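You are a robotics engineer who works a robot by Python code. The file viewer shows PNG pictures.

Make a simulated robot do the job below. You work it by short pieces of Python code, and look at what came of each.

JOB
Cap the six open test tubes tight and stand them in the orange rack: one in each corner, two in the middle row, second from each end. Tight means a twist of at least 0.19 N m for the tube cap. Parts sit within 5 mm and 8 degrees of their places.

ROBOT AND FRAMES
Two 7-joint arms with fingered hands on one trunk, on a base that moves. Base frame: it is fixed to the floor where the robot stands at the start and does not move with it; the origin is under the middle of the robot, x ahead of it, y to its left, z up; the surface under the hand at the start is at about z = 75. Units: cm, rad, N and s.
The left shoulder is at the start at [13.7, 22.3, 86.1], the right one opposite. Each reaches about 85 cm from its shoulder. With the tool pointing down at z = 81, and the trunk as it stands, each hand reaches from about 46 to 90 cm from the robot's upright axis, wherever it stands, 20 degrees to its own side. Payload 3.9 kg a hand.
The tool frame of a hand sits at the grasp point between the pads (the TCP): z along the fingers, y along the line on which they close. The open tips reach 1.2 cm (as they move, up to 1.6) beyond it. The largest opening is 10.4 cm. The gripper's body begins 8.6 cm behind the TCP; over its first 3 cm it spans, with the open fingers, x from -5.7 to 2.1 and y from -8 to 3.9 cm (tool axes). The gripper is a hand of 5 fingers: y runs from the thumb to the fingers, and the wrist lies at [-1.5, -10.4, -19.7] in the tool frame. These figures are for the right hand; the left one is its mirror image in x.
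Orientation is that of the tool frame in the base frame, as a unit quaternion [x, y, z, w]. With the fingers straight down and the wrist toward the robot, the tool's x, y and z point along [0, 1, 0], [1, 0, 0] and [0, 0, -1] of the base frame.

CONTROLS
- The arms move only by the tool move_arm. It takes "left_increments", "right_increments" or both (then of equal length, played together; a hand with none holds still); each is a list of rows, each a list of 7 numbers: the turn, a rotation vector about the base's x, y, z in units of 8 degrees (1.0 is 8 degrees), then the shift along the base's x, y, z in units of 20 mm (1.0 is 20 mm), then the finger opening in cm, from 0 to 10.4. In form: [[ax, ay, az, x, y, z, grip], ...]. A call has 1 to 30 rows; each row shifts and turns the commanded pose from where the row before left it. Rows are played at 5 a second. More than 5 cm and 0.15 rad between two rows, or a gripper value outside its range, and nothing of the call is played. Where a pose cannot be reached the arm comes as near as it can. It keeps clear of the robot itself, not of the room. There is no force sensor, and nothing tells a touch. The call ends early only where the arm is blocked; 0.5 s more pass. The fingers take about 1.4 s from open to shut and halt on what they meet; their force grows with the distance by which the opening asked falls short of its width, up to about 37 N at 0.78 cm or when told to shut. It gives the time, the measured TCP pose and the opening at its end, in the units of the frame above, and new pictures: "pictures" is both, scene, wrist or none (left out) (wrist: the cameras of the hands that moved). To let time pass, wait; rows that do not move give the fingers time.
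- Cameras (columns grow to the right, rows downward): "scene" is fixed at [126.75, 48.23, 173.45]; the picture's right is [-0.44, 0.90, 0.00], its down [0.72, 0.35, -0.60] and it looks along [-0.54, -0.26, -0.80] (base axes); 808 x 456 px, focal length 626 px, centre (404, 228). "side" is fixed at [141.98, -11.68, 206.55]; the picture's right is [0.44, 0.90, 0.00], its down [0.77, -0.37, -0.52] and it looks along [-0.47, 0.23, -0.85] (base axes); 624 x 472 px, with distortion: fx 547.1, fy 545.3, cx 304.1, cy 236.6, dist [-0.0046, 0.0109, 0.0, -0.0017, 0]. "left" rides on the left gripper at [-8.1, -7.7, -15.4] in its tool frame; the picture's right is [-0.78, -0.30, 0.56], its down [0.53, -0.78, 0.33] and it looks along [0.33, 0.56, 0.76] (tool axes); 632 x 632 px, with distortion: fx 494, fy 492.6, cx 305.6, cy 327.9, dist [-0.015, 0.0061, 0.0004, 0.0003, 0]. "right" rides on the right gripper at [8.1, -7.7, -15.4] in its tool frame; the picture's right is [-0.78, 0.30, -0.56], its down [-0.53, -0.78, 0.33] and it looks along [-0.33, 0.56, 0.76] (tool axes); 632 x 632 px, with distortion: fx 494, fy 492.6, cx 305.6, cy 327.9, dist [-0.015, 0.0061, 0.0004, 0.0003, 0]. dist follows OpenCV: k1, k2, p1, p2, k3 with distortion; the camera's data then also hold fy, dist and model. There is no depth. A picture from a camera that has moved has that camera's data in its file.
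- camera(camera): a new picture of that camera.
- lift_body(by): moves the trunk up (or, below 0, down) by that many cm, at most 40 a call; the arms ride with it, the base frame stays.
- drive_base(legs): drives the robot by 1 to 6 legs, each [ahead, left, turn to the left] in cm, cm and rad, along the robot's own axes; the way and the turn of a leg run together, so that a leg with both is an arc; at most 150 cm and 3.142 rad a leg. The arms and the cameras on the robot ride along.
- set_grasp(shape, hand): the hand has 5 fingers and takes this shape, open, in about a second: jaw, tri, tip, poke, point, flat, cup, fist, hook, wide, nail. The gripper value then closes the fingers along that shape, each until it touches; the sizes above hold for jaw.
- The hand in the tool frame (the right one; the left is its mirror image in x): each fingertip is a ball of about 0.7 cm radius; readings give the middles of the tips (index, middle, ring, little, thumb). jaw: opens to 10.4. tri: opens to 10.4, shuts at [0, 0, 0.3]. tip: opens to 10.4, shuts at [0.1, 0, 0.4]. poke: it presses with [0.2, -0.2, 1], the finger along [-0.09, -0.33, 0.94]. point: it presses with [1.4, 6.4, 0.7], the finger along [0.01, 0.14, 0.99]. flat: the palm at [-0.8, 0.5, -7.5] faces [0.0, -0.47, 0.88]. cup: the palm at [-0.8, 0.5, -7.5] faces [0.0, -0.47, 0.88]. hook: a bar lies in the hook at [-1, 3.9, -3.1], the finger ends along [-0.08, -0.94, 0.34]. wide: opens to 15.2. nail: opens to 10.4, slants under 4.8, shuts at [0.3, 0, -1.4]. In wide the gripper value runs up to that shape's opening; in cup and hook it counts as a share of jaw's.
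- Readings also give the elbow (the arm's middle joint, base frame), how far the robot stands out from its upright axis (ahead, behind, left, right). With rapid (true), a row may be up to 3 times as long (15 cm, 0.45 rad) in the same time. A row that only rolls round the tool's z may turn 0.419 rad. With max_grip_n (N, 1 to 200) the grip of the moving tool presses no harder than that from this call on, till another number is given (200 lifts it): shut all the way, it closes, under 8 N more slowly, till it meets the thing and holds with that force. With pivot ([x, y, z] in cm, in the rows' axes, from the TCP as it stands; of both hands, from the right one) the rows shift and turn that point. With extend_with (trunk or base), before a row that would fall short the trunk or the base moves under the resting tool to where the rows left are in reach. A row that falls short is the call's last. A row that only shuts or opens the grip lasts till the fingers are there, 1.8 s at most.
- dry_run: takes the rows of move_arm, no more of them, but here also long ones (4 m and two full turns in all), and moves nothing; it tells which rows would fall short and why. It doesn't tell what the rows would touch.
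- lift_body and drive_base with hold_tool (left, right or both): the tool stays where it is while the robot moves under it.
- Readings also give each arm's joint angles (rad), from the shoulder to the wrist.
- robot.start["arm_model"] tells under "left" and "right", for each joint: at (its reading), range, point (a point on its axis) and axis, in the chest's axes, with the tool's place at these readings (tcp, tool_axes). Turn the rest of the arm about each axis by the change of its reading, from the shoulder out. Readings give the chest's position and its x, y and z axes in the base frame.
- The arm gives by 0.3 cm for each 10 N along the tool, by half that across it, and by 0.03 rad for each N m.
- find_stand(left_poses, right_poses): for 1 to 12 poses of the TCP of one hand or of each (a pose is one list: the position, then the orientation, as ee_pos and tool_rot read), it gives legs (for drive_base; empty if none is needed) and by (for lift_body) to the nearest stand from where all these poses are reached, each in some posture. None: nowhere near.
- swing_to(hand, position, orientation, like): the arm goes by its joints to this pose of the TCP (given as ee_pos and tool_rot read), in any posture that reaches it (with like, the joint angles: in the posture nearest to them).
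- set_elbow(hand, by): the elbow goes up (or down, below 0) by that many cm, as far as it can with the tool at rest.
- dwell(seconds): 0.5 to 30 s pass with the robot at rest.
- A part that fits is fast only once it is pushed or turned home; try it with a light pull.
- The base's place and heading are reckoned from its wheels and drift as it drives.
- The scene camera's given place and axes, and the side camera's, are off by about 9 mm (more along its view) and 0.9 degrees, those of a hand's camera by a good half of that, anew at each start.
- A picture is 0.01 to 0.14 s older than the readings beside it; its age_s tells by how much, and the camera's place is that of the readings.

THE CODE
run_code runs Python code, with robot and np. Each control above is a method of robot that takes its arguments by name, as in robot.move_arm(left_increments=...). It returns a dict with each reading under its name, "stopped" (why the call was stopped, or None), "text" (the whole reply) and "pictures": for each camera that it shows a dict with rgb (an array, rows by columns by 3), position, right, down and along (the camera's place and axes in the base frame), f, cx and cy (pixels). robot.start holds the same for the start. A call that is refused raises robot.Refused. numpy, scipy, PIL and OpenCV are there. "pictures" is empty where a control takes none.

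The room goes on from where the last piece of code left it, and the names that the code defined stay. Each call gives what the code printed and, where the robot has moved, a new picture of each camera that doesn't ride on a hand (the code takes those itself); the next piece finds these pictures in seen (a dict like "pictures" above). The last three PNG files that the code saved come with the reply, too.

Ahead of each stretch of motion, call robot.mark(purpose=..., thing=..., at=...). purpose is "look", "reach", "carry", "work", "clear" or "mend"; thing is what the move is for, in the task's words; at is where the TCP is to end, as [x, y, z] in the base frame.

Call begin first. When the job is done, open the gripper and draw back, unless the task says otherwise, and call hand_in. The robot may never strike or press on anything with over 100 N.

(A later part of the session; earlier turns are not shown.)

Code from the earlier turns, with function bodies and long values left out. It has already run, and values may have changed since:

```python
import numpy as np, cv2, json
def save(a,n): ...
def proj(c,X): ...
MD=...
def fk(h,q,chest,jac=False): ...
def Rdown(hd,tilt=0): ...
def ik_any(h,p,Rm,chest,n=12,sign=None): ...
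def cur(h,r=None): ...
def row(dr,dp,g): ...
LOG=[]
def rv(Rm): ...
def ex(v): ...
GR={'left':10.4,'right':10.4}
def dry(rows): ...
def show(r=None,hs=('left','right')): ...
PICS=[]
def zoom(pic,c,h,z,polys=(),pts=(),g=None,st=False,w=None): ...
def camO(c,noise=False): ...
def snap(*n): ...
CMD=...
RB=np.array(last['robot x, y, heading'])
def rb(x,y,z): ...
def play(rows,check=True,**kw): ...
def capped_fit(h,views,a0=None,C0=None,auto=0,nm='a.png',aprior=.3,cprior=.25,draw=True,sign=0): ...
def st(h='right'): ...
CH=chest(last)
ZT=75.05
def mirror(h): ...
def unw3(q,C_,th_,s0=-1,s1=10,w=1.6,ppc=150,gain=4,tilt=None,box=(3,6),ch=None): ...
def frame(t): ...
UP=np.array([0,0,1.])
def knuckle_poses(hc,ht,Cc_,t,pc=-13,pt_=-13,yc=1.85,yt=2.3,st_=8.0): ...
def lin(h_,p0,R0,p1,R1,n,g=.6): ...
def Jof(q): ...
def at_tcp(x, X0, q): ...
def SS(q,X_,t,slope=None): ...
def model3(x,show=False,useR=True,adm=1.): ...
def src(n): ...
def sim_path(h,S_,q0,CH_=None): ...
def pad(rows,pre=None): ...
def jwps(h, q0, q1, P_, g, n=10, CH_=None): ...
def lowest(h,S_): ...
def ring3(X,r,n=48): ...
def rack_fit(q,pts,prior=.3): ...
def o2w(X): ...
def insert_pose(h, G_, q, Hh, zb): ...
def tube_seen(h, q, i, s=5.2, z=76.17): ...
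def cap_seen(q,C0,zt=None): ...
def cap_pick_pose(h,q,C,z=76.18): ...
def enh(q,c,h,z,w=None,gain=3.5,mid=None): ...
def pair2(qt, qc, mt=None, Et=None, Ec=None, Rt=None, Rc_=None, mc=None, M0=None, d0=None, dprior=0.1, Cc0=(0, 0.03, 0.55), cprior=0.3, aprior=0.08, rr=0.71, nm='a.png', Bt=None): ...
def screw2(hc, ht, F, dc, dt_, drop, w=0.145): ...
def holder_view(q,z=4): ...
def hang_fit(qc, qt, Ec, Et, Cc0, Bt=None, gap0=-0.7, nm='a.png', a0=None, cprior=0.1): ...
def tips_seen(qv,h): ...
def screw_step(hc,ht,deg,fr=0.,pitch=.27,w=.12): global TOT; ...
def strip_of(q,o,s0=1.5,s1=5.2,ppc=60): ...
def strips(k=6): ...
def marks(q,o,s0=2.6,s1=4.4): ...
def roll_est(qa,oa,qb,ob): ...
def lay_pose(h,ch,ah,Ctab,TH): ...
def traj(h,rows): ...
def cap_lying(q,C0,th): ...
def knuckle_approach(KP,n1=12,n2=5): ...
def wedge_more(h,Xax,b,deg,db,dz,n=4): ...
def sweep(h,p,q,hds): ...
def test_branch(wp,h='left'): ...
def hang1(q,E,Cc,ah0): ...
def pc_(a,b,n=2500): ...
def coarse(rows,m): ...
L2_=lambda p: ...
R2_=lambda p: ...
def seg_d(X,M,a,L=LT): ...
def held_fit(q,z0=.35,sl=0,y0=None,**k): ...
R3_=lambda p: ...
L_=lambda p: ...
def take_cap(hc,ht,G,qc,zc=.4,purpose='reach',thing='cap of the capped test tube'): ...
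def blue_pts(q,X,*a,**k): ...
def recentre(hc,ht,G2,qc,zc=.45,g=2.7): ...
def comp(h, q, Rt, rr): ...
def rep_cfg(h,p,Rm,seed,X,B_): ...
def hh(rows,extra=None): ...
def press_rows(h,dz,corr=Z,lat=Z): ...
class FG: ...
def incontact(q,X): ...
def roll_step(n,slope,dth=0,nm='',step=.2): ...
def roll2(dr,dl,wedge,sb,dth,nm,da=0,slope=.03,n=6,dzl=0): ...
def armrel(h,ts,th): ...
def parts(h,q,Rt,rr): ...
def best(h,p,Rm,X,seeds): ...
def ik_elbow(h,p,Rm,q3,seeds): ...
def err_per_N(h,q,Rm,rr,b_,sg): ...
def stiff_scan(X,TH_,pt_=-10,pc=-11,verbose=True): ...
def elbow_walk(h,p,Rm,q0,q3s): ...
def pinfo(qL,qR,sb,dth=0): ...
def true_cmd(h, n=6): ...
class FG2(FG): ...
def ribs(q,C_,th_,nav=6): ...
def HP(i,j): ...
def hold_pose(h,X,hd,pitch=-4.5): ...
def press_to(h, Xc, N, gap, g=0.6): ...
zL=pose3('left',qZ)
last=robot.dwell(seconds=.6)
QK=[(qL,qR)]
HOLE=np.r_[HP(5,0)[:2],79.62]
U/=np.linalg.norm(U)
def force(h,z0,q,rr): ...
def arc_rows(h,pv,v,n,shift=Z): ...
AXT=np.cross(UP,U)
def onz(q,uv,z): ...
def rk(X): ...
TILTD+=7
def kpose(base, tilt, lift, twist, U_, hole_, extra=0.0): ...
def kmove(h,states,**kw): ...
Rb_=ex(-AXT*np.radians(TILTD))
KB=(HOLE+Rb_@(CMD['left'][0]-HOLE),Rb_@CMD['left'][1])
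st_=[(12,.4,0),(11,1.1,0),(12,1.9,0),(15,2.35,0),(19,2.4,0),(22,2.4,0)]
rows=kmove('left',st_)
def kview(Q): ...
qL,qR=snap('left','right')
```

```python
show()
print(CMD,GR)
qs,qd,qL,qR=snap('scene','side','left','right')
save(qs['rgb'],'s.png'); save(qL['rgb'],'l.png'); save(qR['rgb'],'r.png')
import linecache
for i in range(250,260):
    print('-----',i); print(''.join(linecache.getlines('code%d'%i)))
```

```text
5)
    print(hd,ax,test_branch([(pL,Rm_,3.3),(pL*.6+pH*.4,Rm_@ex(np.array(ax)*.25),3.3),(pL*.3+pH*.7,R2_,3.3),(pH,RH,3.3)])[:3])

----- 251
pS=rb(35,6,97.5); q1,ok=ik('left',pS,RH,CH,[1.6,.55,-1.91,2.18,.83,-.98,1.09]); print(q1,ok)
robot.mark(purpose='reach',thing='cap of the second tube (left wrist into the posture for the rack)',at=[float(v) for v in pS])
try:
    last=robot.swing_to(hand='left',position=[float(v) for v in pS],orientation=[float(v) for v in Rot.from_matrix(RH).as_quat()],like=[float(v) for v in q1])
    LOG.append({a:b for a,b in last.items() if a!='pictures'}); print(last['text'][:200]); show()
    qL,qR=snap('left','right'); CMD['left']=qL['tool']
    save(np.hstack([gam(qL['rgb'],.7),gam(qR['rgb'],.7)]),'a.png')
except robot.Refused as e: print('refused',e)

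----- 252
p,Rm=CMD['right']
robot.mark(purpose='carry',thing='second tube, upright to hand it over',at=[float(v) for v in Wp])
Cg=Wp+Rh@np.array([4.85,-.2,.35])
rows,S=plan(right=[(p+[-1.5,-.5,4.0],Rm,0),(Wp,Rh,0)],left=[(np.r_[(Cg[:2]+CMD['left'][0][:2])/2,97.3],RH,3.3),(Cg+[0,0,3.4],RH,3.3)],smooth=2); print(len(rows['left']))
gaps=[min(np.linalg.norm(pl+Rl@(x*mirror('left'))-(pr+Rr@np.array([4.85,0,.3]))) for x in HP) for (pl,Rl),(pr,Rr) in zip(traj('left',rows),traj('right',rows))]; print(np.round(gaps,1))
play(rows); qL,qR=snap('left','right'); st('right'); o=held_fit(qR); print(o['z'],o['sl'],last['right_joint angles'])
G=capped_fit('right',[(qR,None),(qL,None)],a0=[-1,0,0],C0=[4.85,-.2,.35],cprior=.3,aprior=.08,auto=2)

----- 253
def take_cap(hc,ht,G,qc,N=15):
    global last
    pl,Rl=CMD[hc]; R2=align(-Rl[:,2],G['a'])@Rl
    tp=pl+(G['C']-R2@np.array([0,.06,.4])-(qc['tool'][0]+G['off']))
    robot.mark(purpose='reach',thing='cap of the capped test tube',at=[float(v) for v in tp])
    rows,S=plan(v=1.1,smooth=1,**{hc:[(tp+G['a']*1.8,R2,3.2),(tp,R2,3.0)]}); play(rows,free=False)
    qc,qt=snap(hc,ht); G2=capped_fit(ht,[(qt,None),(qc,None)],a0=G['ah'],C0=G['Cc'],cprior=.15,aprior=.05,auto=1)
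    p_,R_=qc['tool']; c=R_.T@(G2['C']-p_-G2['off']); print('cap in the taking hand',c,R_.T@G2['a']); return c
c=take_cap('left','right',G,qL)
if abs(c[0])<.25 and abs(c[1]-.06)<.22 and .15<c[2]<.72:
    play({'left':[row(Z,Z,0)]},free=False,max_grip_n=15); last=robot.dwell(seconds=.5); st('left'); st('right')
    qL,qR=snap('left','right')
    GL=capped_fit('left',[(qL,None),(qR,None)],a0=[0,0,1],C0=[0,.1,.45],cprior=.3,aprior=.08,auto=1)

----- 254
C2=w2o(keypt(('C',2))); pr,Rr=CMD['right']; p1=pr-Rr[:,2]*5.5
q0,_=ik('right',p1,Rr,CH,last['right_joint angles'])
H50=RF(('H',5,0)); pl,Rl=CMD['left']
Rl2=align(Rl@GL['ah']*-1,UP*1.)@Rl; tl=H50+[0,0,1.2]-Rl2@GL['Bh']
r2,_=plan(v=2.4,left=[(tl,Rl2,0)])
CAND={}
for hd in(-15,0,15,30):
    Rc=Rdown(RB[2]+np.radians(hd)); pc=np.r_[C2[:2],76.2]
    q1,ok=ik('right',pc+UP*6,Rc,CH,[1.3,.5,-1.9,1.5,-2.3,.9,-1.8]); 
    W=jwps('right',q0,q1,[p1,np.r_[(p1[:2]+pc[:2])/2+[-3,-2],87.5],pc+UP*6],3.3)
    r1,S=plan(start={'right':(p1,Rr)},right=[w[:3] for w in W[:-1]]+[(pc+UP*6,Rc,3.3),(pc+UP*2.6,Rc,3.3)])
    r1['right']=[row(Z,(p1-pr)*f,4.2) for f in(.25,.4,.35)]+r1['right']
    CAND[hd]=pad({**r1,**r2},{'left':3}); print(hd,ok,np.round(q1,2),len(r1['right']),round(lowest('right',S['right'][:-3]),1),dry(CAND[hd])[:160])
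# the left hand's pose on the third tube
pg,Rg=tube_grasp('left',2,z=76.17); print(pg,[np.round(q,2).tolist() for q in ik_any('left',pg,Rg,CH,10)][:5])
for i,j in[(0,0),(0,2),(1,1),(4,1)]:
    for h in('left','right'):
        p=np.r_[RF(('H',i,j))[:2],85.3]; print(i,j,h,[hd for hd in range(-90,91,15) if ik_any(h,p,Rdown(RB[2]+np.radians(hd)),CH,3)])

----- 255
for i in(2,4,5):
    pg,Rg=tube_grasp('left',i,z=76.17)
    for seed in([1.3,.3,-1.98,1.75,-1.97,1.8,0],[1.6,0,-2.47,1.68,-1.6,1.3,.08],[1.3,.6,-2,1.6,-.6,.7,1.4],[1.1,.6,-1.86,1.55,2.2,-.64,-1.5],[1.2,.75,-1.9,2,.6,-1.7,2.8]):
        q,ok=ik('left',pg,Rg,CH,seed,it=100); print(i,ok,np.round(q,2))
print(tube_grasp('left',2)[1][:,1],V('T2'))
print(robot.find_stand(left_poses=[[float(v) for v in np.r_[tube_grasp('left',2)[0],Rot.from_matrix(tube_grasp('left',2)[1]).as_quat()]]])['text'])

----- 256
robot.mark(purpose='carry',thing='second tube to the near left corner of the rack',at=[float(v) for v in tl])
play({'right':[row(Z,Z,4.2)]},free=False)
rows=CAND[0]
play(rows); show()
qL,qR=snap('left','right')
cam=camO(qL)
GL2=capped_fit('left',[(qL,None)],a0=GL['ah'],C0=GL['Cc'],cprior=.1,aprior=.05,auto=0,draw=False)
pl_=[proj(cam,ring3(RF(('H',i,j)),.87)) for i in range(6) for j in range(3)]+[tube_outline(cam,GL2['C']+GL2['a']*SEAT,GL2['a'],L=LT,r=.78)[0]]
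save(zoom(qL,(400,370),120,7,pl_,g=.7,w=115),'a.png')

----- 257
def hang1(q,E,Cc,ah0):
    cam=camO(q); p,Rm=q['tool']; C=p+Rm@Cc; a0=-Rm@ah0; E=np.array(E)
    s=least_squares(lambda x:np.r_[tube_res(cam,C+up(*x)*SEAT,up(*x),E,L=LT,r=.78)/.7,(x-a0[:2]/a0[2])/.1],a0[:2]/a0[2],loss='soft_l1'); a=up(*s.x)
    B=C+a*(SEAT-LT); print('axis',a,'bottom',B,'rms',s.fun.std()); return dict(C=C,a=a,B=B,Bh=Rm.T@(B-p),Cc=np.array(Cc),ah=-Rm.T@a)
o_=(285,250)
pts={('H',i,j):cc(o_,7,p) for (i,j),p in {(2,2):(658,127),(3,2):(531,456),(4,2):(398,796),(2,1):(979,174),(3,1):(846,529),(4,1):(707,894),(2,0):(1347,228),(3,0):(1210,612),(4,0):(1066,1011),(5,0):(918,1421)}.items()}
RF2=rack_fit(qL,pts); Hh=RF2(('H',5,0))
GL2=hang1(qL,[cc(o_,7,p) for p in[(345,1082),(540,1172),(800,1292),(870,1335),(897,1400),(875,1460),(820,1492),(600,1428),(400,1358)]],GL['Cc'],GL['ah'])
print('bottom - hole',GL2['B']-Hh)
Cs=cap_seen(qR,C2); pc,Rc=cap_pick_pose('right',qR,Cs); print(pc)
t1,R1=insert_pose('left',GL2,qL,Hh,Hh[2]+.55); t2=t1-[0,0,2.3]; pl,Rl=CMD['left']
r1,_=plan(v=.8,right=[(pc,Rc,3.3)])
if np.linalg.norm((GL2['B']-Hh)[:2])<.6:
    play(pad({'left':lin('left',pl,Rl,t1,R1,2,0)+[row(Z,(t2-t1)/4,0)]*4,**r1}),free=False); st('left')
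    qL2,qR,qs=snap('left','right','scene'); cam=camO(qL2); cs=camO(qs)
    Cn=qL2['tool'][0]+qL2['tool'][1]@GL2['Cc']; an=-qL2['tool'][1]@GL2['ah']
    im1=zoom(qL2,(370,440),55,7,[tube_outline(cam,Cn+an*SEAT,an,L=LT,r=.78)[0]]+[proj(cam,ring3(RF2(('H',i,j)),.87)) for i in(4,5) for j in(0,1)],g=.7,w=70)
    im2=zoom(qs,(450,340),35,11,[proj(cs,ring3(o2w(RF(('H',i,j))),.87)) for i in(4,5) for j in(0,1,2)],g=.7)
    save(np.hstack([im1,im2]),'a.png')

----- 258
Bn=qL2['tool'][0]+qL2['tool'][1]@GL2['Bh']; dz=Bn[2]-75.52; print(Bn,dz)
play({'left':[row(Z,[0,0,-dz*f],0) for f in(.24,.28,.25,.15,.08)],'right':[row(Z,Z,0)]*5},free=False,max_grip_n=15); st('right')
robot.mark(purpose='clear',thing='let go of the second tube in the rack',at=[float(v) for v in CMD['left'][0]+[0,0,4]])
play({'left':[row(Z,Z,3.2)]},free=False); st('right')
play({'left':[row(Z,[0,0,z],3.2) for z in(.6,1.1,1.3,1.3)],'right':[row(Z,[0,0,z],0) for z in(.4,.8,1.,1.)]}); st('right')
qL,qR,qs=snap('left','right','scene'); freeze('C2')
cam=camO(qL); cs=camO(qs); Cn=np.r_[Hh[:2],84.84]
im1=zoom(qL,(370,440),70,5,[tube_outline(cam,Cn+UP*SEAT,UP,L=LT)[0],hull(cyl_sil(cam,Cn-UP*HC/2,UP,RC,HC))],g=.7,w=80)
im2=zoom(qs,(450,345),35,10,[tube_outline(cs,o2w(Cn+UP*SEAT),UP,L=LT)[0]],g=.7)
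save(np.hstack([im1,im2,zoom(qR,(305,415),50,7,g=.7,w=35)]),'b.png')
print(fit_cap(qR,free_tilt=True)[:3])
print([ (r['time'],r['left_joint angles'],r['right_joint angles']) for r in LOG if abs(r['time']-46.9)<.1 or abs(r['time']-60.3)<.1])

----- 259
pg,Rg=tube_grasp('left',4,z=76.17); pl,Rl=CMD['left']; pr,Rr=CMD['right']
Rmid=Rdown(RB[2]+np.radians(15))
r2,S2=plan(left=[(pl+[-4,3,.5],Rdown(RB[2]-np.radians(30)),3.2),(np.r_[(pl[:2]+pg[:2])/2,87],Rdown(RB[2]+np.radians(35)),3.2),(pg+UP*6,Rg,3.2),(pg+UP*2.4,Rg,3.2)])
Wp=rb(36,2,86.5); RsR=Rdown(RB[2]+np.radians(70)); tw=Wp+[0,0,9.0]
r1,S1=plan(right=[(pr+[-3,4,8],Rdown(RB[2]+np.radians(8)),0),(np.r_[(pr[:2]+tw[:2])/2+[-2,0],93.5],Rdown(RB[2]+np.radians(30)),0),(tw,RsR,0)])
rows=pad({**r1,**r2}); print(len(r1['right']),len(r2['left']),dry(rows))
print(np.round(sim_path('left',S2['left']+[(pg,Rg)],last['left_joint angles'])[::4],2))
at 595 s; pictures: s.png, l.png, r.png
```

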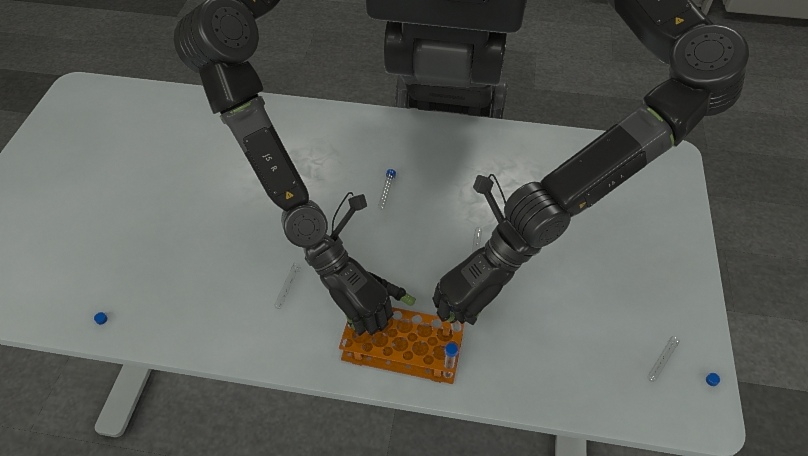

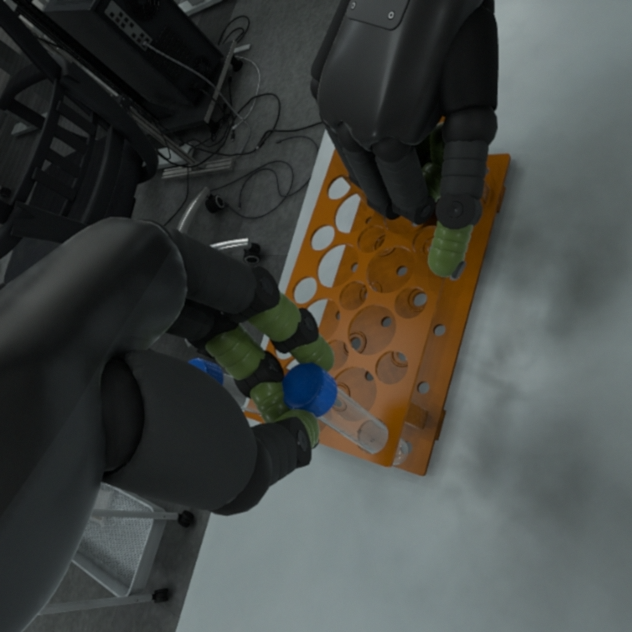

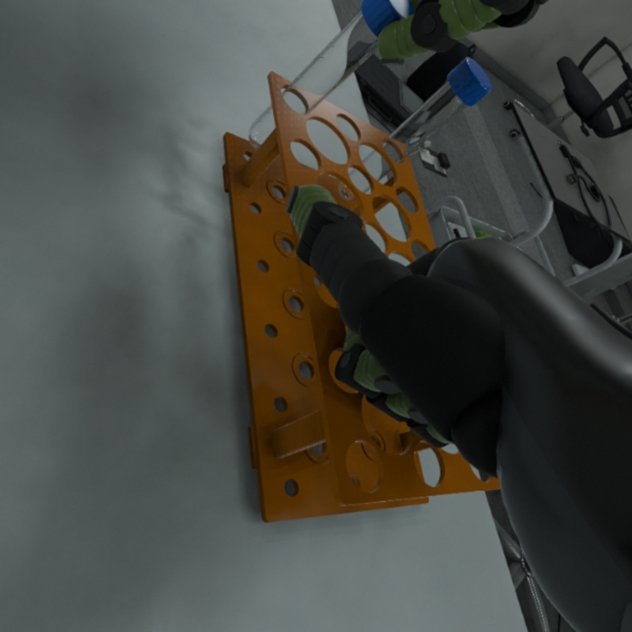

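```python
print(last['right_fingertips'],last['left_fingertips'])
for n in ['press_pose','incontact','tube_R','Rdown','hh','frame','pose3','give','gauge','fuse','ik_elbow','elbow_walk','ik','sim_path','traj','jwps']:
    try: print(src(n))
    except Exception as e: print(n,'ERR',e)
c=[]
for i,q in enumerate(PICS):
    s=q['state']
    for h in('left','right'):
        if q['name']==h or s.get(h+'_shape')!='hook' or s[h+'_grip_width']>.6: continue
        p,Rm=cur(h,s); X=p+Rm@np.array([-1*(1 if h=='right' else -1),2.5,-2.8])
        try: cam=camO(q)
        except Exception: continue
        d=cam['position']-X; L=np.linalg.norm(d); dep=-d@cam['along']
        if dep<3 or L>60: continue
        u=proj(cam,X)[0]; H,W=q['rgb'].shape[:2]
        if 20<u[0]<W-20 and 20<u[1]<H-20: c.append((i,h,q['name'],round(L),np.round(Rm.T@d/L,2),u.round()))
print(len(c)); [print(t) for t in c[::3]]
```

```text
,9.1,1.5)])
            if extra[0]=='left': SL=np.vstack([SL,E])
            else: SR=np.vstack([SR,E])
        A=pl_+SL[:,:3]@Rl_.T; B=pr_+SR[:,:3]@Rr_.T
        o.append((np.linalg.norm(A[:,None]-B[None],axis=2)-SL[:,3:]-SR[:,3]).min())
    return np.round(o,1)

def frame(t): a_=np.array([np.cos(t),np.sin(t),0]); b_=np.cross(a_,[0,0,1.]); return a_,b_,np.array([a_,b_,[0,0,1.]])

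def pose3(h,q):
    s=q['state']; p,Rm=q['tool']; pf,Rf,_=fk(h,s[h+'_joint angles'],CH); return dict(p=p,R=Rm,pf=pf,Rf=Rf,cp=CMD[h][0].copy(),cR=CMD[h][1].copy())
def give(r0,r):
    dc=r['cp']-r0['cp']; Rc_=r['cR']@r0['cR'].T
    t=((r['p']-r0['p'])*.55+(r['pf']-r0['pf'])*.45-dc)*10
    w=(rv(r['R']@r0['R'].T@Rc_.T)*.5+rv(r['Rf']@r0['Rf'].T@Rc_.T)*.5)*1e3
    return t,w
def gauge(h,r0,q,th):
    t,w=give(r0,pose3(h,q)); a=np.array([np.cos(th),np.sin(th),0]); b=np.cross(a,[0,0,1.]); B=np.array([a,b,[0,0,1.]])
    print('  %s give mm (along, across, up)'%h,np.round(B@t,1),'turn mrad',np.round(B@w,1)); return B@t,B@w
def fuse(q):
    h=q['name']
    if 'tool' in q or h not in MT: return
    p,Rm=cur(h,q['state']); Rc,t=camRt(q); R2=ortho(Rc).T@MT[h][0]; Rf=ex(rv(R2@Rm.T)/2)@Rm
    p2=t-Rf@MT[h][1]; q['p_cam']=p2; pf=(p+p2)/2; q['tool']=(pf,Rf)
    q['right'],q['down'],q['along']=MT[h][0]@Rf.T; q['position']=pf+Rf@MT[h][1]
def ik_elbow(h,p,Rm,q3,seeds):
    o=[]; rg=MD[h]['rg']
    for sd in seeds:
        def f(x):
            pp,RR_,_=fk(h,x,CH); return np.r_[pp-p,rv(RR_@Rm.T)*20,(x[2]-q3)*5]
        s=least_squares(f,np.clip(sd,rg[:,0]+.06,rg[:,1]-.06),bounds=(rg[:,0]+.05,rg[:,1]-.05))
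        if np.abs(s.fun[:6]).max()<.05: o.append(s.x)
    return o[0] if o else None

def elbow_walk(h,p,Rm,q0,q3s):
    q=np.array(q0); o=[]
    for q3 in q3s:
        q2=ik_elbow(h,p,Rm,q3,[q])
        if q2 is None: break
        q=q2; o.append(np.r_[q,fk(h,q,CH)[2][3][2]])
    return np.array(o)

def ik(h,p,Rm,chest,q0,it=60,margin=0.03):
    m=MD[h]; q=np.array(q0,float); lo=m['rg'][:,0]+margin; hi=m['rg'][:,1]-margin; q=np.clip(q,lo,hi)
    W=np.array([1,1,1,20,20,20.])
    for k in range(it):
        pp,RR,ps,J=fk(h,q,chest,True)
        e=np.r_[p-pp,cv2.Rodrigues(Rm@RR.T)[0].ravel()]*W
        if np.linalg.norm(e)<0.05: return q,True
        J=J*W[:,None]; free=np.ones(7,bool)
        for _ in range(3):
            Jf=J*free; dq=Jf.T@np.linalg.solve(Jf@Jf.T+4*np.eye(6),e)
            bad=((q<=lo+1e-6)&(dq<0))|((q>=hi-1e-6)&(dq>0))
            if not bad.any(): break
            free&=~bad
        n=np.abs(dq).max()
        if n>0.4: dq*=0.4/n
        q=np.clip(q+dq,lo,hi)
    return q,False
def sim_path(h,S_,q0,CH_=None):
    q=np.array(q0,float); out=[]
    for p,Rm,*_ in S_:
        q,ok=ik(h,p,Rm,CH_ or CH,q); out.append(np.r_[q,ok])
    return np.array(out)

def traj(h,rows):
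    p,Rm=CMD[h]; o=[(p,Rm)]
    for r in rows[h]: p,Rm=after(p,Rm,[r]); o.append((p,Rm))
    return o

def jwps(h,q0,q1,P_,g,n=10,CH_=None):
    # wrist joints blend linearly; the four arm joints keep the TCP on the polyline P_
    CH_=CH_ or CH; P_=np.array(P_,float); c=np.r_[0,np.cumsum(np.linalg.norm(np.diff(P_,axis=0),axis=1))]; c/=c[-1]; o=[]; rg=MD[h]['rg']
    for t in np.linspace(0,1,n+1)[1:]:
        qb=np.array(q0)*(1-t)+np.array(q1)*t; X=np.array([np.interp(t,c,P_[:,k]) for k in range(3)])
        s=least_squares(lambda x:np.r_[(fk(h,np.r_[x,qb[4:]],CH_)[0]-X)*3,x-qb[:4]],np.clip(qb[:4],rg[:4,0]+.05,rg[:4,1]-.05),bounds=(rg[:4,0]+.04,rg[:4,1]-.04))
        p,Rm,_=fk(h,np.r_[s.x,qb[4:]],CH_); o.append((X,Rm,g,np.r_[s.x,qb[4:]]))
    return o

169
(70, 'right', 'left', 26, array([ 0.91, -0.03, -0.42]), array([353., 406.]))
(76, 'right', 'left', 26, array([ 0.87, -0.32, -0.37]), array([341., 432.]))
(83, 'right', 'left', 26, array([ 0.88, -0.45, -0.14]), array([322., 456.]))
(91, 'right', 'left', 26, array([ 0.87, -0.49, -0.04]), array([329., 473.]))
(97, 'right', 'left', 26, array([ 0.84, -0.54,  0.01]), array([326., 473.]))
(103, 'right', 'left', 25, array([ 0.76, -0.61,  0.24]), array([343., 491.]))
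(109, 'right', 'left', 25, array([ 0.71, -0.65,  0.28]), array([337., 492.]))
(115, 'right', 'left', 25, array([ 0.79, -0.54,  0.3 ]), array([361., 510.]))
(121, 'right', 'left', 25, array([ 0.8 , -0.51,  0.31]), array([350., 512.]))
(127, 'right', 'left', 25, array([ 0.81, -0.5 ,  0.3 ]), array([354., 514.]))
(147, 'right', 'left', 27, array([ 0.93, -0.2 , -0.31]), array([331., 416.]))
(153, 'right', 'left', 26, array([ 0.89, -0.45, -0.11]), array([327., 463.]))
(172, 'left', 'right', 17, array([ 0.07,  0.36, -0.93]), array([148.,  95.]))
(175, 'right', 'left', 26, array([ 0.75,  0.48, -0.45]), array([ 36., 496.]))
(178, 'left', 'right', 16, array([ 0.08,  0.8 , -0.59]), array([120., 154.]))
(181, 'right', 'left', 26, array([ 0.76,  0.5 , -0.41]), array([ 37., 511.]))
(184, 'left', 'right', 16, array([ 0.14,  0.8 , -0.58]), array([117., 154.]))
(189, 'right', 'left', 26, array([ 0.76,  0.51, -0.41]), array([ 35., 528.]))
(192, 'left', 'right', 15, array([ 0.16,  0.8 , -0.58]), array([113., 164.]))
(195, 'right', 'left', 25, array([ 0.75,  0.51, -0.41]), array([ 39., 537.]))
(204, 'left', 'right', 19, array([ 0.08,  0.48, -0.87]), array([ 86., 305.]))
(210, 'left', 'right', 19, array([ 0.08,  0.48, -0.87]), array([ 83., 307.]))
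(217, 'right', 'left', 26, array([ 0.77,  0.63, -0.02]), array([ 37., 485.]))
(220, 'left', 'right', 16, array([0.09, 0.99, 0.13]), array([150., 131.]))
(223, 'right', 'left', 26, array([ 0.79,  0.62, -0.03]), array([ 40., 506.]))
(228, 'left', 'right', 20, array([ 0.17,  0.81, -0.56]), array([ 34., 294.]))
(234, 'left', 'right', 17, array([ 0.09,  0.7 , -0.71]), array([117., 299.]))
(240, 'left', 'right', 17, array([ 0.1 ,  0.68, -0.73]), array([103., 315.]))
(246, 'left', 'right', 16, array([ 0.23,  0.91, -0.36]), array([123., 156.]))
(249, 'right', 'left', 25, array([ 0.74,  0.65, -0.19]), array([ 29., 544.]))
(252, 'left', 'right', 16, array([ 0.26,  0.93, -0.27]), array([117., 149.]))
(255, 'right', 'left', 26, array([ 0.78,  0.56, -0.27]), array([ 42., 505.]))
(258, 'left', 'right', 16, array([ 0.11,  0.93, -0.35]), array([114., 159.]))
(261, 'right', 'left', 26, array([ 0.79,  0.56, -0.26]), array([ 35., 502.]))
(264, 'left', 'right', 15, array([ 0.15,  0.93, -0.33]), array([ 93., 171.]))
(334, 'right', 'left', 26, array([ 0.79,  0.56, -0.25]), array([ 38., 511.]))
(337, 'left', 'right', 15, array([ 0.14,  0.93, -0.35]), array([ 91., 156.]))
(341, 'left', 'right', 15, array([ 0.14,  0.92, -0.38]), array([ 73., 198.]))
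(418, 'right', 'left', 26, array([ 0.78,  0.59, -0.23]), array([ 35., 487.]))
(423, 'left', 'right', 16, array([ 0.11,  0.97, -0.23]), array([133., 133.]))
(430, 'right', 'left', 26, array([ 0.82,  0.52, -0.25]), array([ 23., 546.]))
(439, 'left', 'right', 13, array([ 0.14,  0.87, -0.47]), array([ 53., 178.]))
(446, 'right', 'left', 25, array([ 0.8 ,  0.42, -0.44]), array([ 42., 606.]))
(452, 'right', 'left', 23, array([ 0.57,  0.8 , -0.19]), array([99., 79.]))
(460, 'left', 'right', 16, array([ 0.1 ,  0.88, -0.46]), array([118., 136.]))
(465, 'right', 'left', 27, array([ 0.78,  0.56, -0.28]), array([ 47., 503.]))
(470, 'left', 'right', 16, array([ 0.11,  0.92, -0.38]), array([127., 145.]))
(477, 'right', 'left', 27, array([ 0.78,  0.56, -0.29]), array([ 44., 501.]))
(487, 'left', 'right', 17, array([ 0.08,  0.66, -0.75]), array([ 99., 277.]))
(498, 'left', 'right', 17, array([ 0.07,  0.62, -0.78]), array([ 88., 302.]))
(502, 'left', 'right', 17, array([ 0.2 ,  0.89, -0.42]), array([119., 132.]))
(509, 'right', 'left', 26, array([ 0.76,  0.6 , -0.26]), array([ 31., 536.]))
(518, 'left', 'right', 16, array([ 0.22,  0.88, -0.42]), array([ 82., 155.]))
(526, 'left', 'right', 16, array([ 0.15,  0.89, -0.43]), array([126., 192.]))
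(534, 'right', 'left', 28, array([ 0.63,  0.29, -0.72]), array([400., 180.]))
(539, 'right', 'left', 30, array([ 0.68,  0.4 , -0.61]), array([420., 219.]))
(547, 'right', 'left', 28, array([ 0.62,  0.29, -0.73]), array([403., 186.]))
at 595 s; pictures: none, as the robot has not moved
```

```python
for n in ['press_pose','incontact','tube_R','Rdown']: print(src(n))
print(last['right_fingertips'],last['left_fingertips'])
D={t[0]:t for t in c}
ims=[]
for i in(220,423,452,97):
    if i not in D: continue
    t=D[i]; q=PICS[i]; cam=camO(q); p,Rm=cur(t[1],q['state']); m=mirror(t[1])
    pl=[proj(cam,p+(np.array([[x,0,-2.85],[x,3.1,-2.85]])*m)@Rm.T) for x in(.75,-1.05,-2.8)]
    hw=int(2300/t[3]); ims.append(cv2.resize(zoom(q,t[5],hw,4,pl,g=.45),(900,900)))
save(np.vstack([np.hstack(ims[:2]),np.hstack(ims[2:4])]),'a.png')
```

```text
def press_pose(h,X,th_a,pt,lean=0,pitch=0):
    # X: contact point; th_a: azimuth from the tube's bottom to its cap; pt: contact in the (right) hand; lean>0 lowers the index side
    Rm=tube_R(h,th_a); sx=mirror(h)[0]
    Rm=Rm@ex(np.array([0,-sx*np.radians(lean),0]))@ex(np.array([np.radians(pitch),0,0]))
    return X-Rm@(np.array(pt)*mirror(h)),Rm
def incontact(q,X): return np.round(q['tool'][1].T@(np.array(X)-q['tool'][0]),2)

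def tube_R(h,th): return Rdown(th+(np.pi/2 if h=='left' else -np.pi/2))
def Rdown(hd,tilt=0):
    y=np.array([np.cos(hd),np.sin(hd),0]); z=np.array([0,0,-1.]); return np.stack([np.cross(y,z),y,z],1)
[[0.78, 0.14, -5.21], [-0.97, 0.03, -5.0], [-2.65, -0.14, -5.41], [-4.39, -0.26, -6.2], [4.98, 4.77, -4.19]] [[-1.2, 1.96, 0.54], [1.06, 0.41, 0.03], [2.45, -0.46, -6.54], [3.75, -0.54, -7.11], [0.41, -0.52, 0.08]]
at 595 s; pictures: a.png
```

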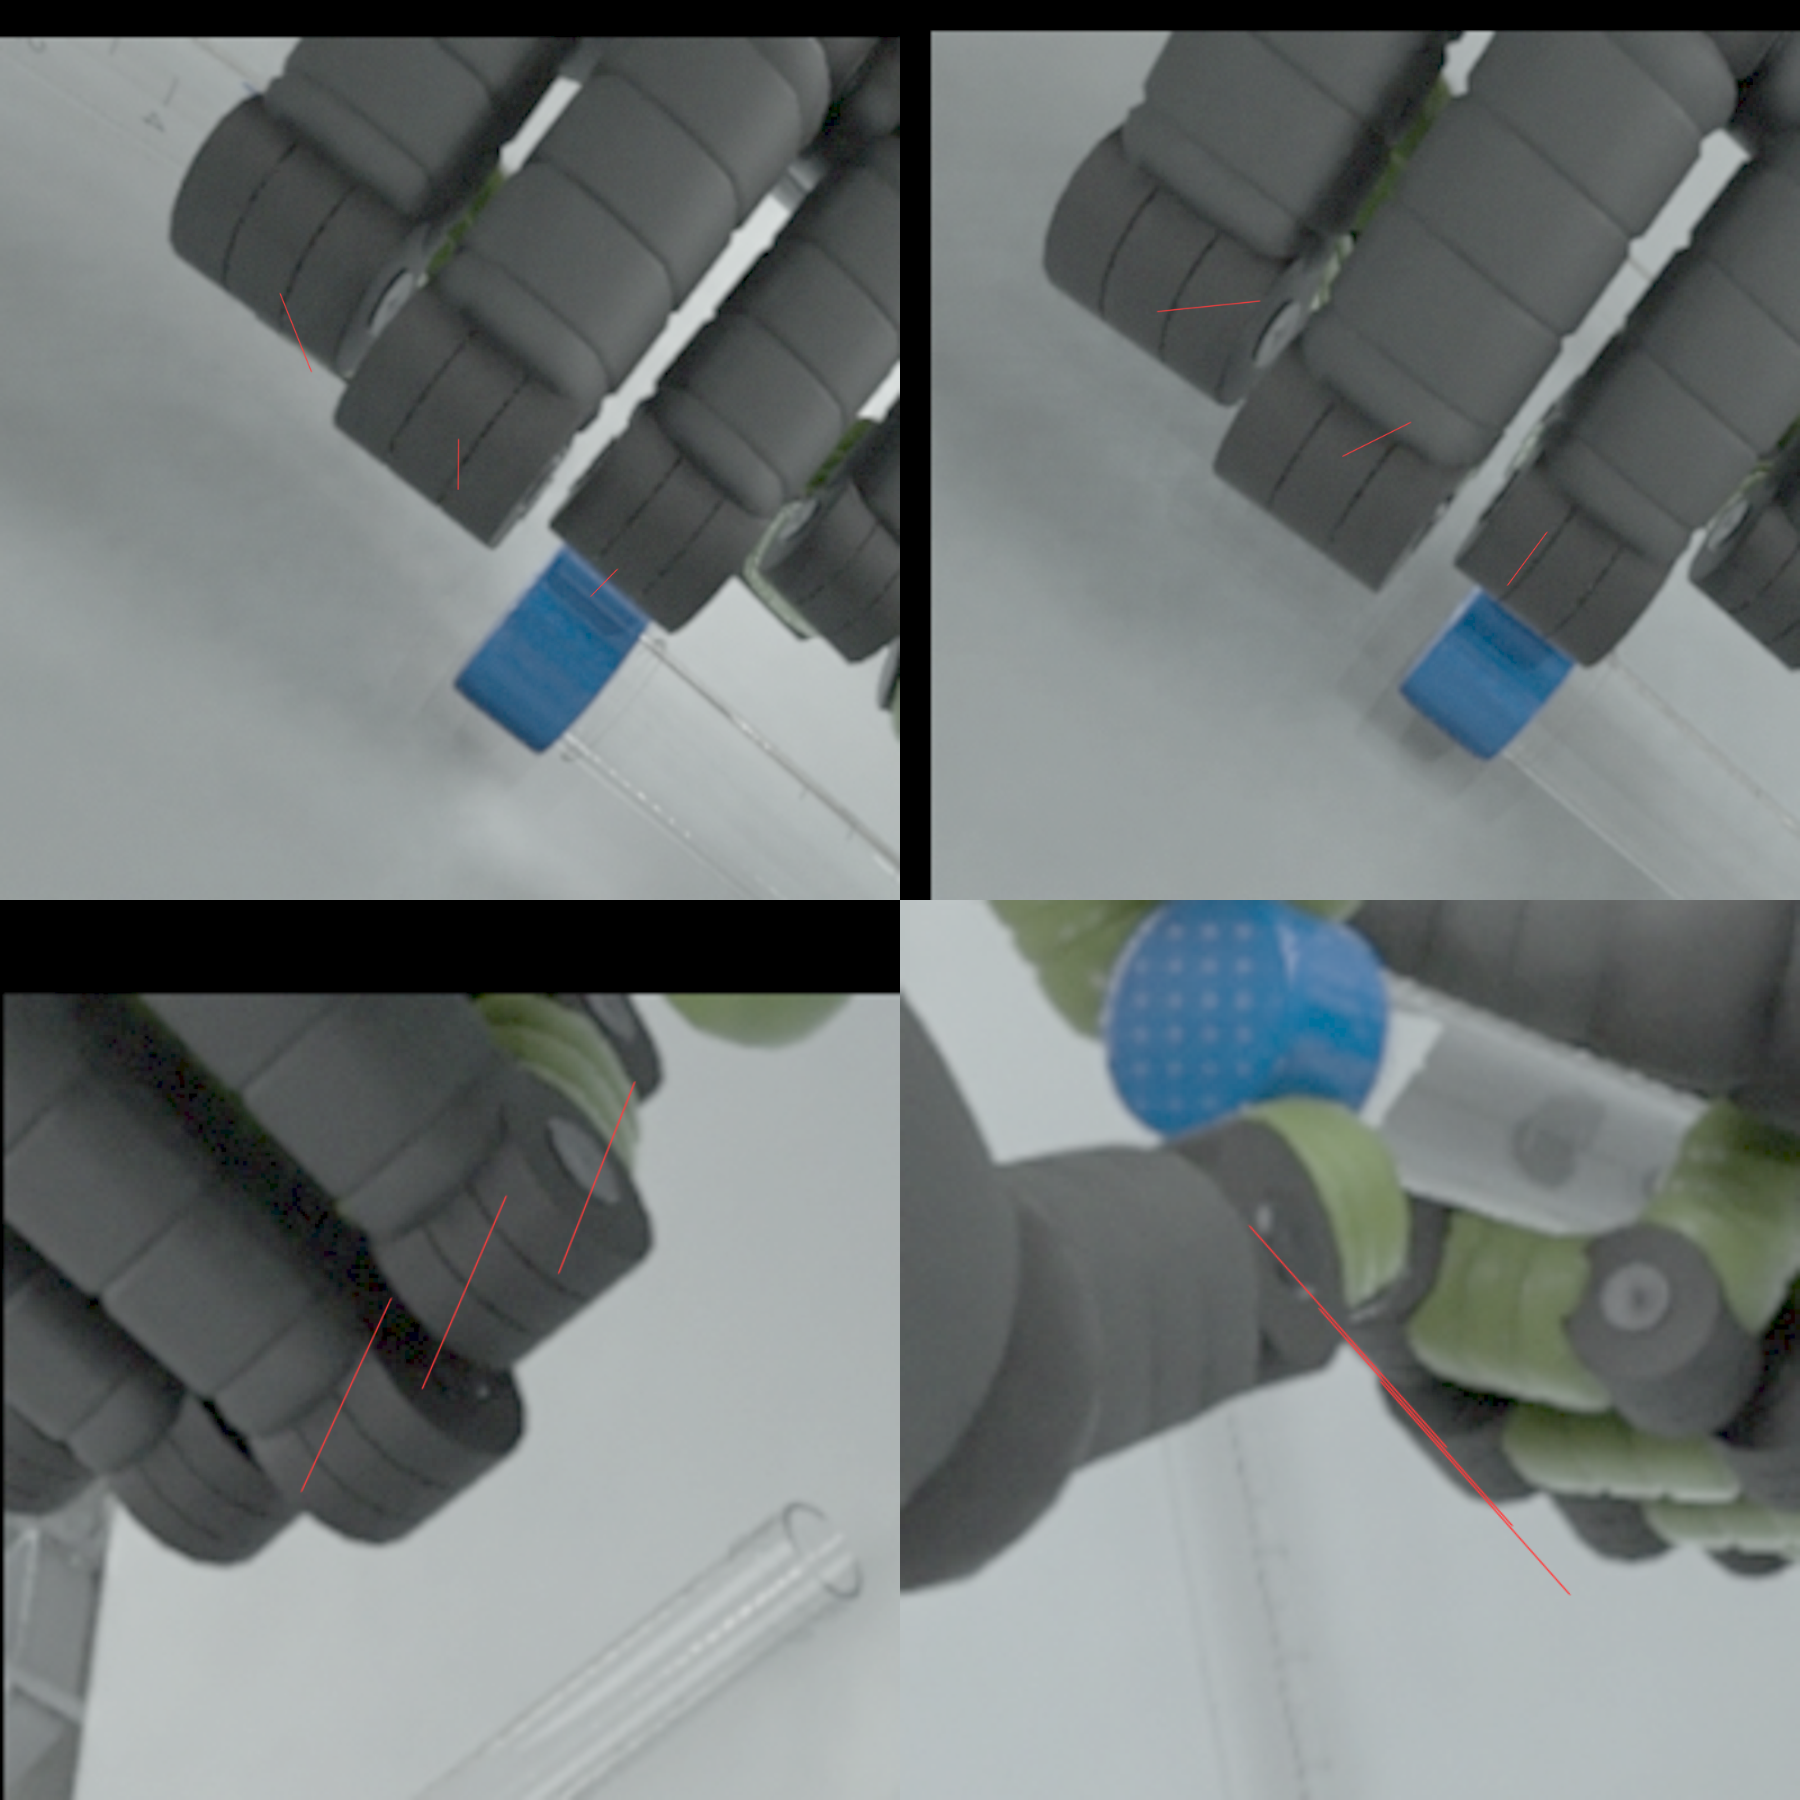

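```python
def groove_poses(hc,ht,Cc_,t,sb=7.9,yc=1.1,pc=-11,pb=-5,lean=14,yaw=0):
    a_,b_,_=frame(t); m=mirror(ht); o={}
    lb=lean if ht=='right' else -lean
    Rb=Rdown(t+np.radians(yaw))@ex(np.array([0,-m[0]*np.radians(lb),0]))@ex(np.array([np.radians(pb),0,0]))
    K=np.array([.12,3.25,-2.0] if ht=='right' else [-2.15,3.25,-2.0])*m
    o[ht]=(np.r_[(Cc_-a_*sb)[:2],ZT+.77]-Rb@K,Rb)
    Rc=Rdown(t+(-np.pi/2 if hc=='left' else np.pi/2)); y_=Rc[:,1]; al_=np.radians(-pc-7); m=mirror(hc)
    Rc=Rc@ex(np.array([0,-m[0]*np.radians(4),0]))@ex(np.array([np.radians(pc),0,0]))
    X=np.r_[Cc_[:2],ZT+.97]+.97*(np.cos(al_)*UP-np.sin(al_)*y_)
    o[hc]=(X-Rc@(np.array([.75,yc,-2.85-(2.3-yc)*.0])*m),Rc); return o
print(last['left_joint angles'],last['right_joint angles'])
print(MD['right']['rg'].T)
for ah,lf,dth in[(22,-2,0),(30,0,0),(38,-2,0),(38,-2,-15),(38,-2,15),(42,-2,0)]:
    t=RB[2]+np.radians(90+dth); C_=rb(ah,lf,76); KPg=groove_poses('left','right',C_,t); B_=frame(t)[2]
    print('---',ah,lf,dth)
    for h,X in(('left',np.r_[C_[:2],77]),('right',np.r_[(C_-B_[0]*7.9)[:2],76.5])):
        p,Rm=KPg[h]; sol=ik_any(h,p,Rm,CH,12)
        sol=sorted(sol,key=lambda q:np.abs(q-np.array(last[h+'_joint angles'])).sum())[:1]
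        for q in sol:
            Cm=comp(h,q,Rm,X-p); Cx=Cm[:3]+np.cross(Cm[3:].T*1e-3,(X-p)*10).T
            print(h,np.round(q,2),'elbow z %.0f'%fk(h,q,CH)[2][3][2],'mm/N at contact (a,b,z):',np.round(B_@Cx@B_.T,2).tolist())
```

```text
[1.501, 0.599, -1.944, 1.473, 1.527, -0.51, 0.028] [1.531, 0.278, -2.447, 1.255, 0.578, 0.11, 1.143]
[[-1.15 -0.4  -2.57  0.03 -2.86 -2.01 -3.  ]
 [ 2.97  2.57  2.57  2.51  2.86  2.01  3.  ]]
--- 22 -2 0
left [ 0.57  0.22 -1.92  1.98 -0.34 -1.9   1.78] elbow z 93 mm/N at contact (a,b,z): [[0.52, 0.06, -0.14], [0.06, 0.36, 0.04], [-0.14, 0.04, 0.44]]
right [ 0.61  1.09 -1.61  2.13 -2.49  0.36  2.75] elbow z 107 mm/N at contact (a,b,z): [[0.49, -0.03, 0.07], [-0.03, 0.39, 0.03], [0.07, 0.03, 0.42]]
--- 30 0 0
left [ 1.01  0.18 -2.16  1.94  0.05 -1.74  2.1 ] elbow z 102 mm/N at contact (a,b,z): [[0.55, 0.08, -0.11], [0.08, 0.37, 0.05], [-0.11, 0.05, 0.42]]
right [ 0.92  0.94 -1.79  1.95 -2.16  0.32  2.62] elbow z 108 mm/N at contact (a,b,z): [[0.51, -0.04, 0.07], [-0.04, 0.4, 0.06], [0.07, 0.06, 0.44]]
--- 38 -2 0
left [ 1.01  0.2  -1.98  1.75  0.08 -1.55  1.91] elbow z 103 mm/N at contact (a,b,z): [[0.61, 0.11, -0.13], [0.11, 0.38, 0.06], [-0.13, 0.06, 0.45]]
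right [ 1.18  0.84 -1.99  1.7  -1.3   0.24  1.92] elbow z 111 mm/N at contact (a,b,z): [[0.51, -0.03, 0.04], [-0.03, 0.42, 0.09], [0.04, 0.09, 0.44]]
--- 38 -2 -15
left [ 0.98  0.32 -1.93  1.81 -0.04 -1.32  1.69] elbow z 102 mm/N at contact (a,b,z): [[0.65, 0.05, -0.1], [0.05, 0.35, 0.1], [-0.1, 0.1, 0.46]]
right [ 1.13  0.89 -2.01  1.89 -2.83  0.27 -2.71] elbow z 110 mm/N at contact (a,b,z): [[0.49, -0.1, 0.08], [-0.1, 0.44, 0.02], [0.08, 0.02, 0.44]]
--- 38 -2 15
left [ 1.05  0.06 -2.02  1.65  0.28 -1.71  2.14] elbow z 104 mm/N at contact (a,b,z): [[0.54, 0.15, -0.13], [0.15, 0.44, 0.02], [-0.13, 0.02, 0.44]]
right [ 1.16  0.74 -1.88  1.47 -0.9   0.55  1.35] elbow z 110 mm/N at contact (a,b,z): [[0.57, 0.01, 0.03], [0.01, 0.42, 0.08], [0.03, 0.08, 0.45]]
--- 42 -2 0
left [ 1.02  0.2  -1.91  1.65  0.1  -1.45  1.83] elbow z 103 mm/N at contact (a,b,z): [[0.65, 0.13, -0.12], [0.13, 0.38, 0.07], [-0.12, 0.07, 0.47]]
right [ 0.78  0.79 -1.34  1.56 -1.51  0.61  1.88] elbow z 104 mm/N at contact (a,b,z): [[0.63, -0.06, 0.06], [-0.06, 0.42, 0.09], [0.06, 0.09, 0.48]]
at 595 s; pictures: none, as the robot has not moved
```

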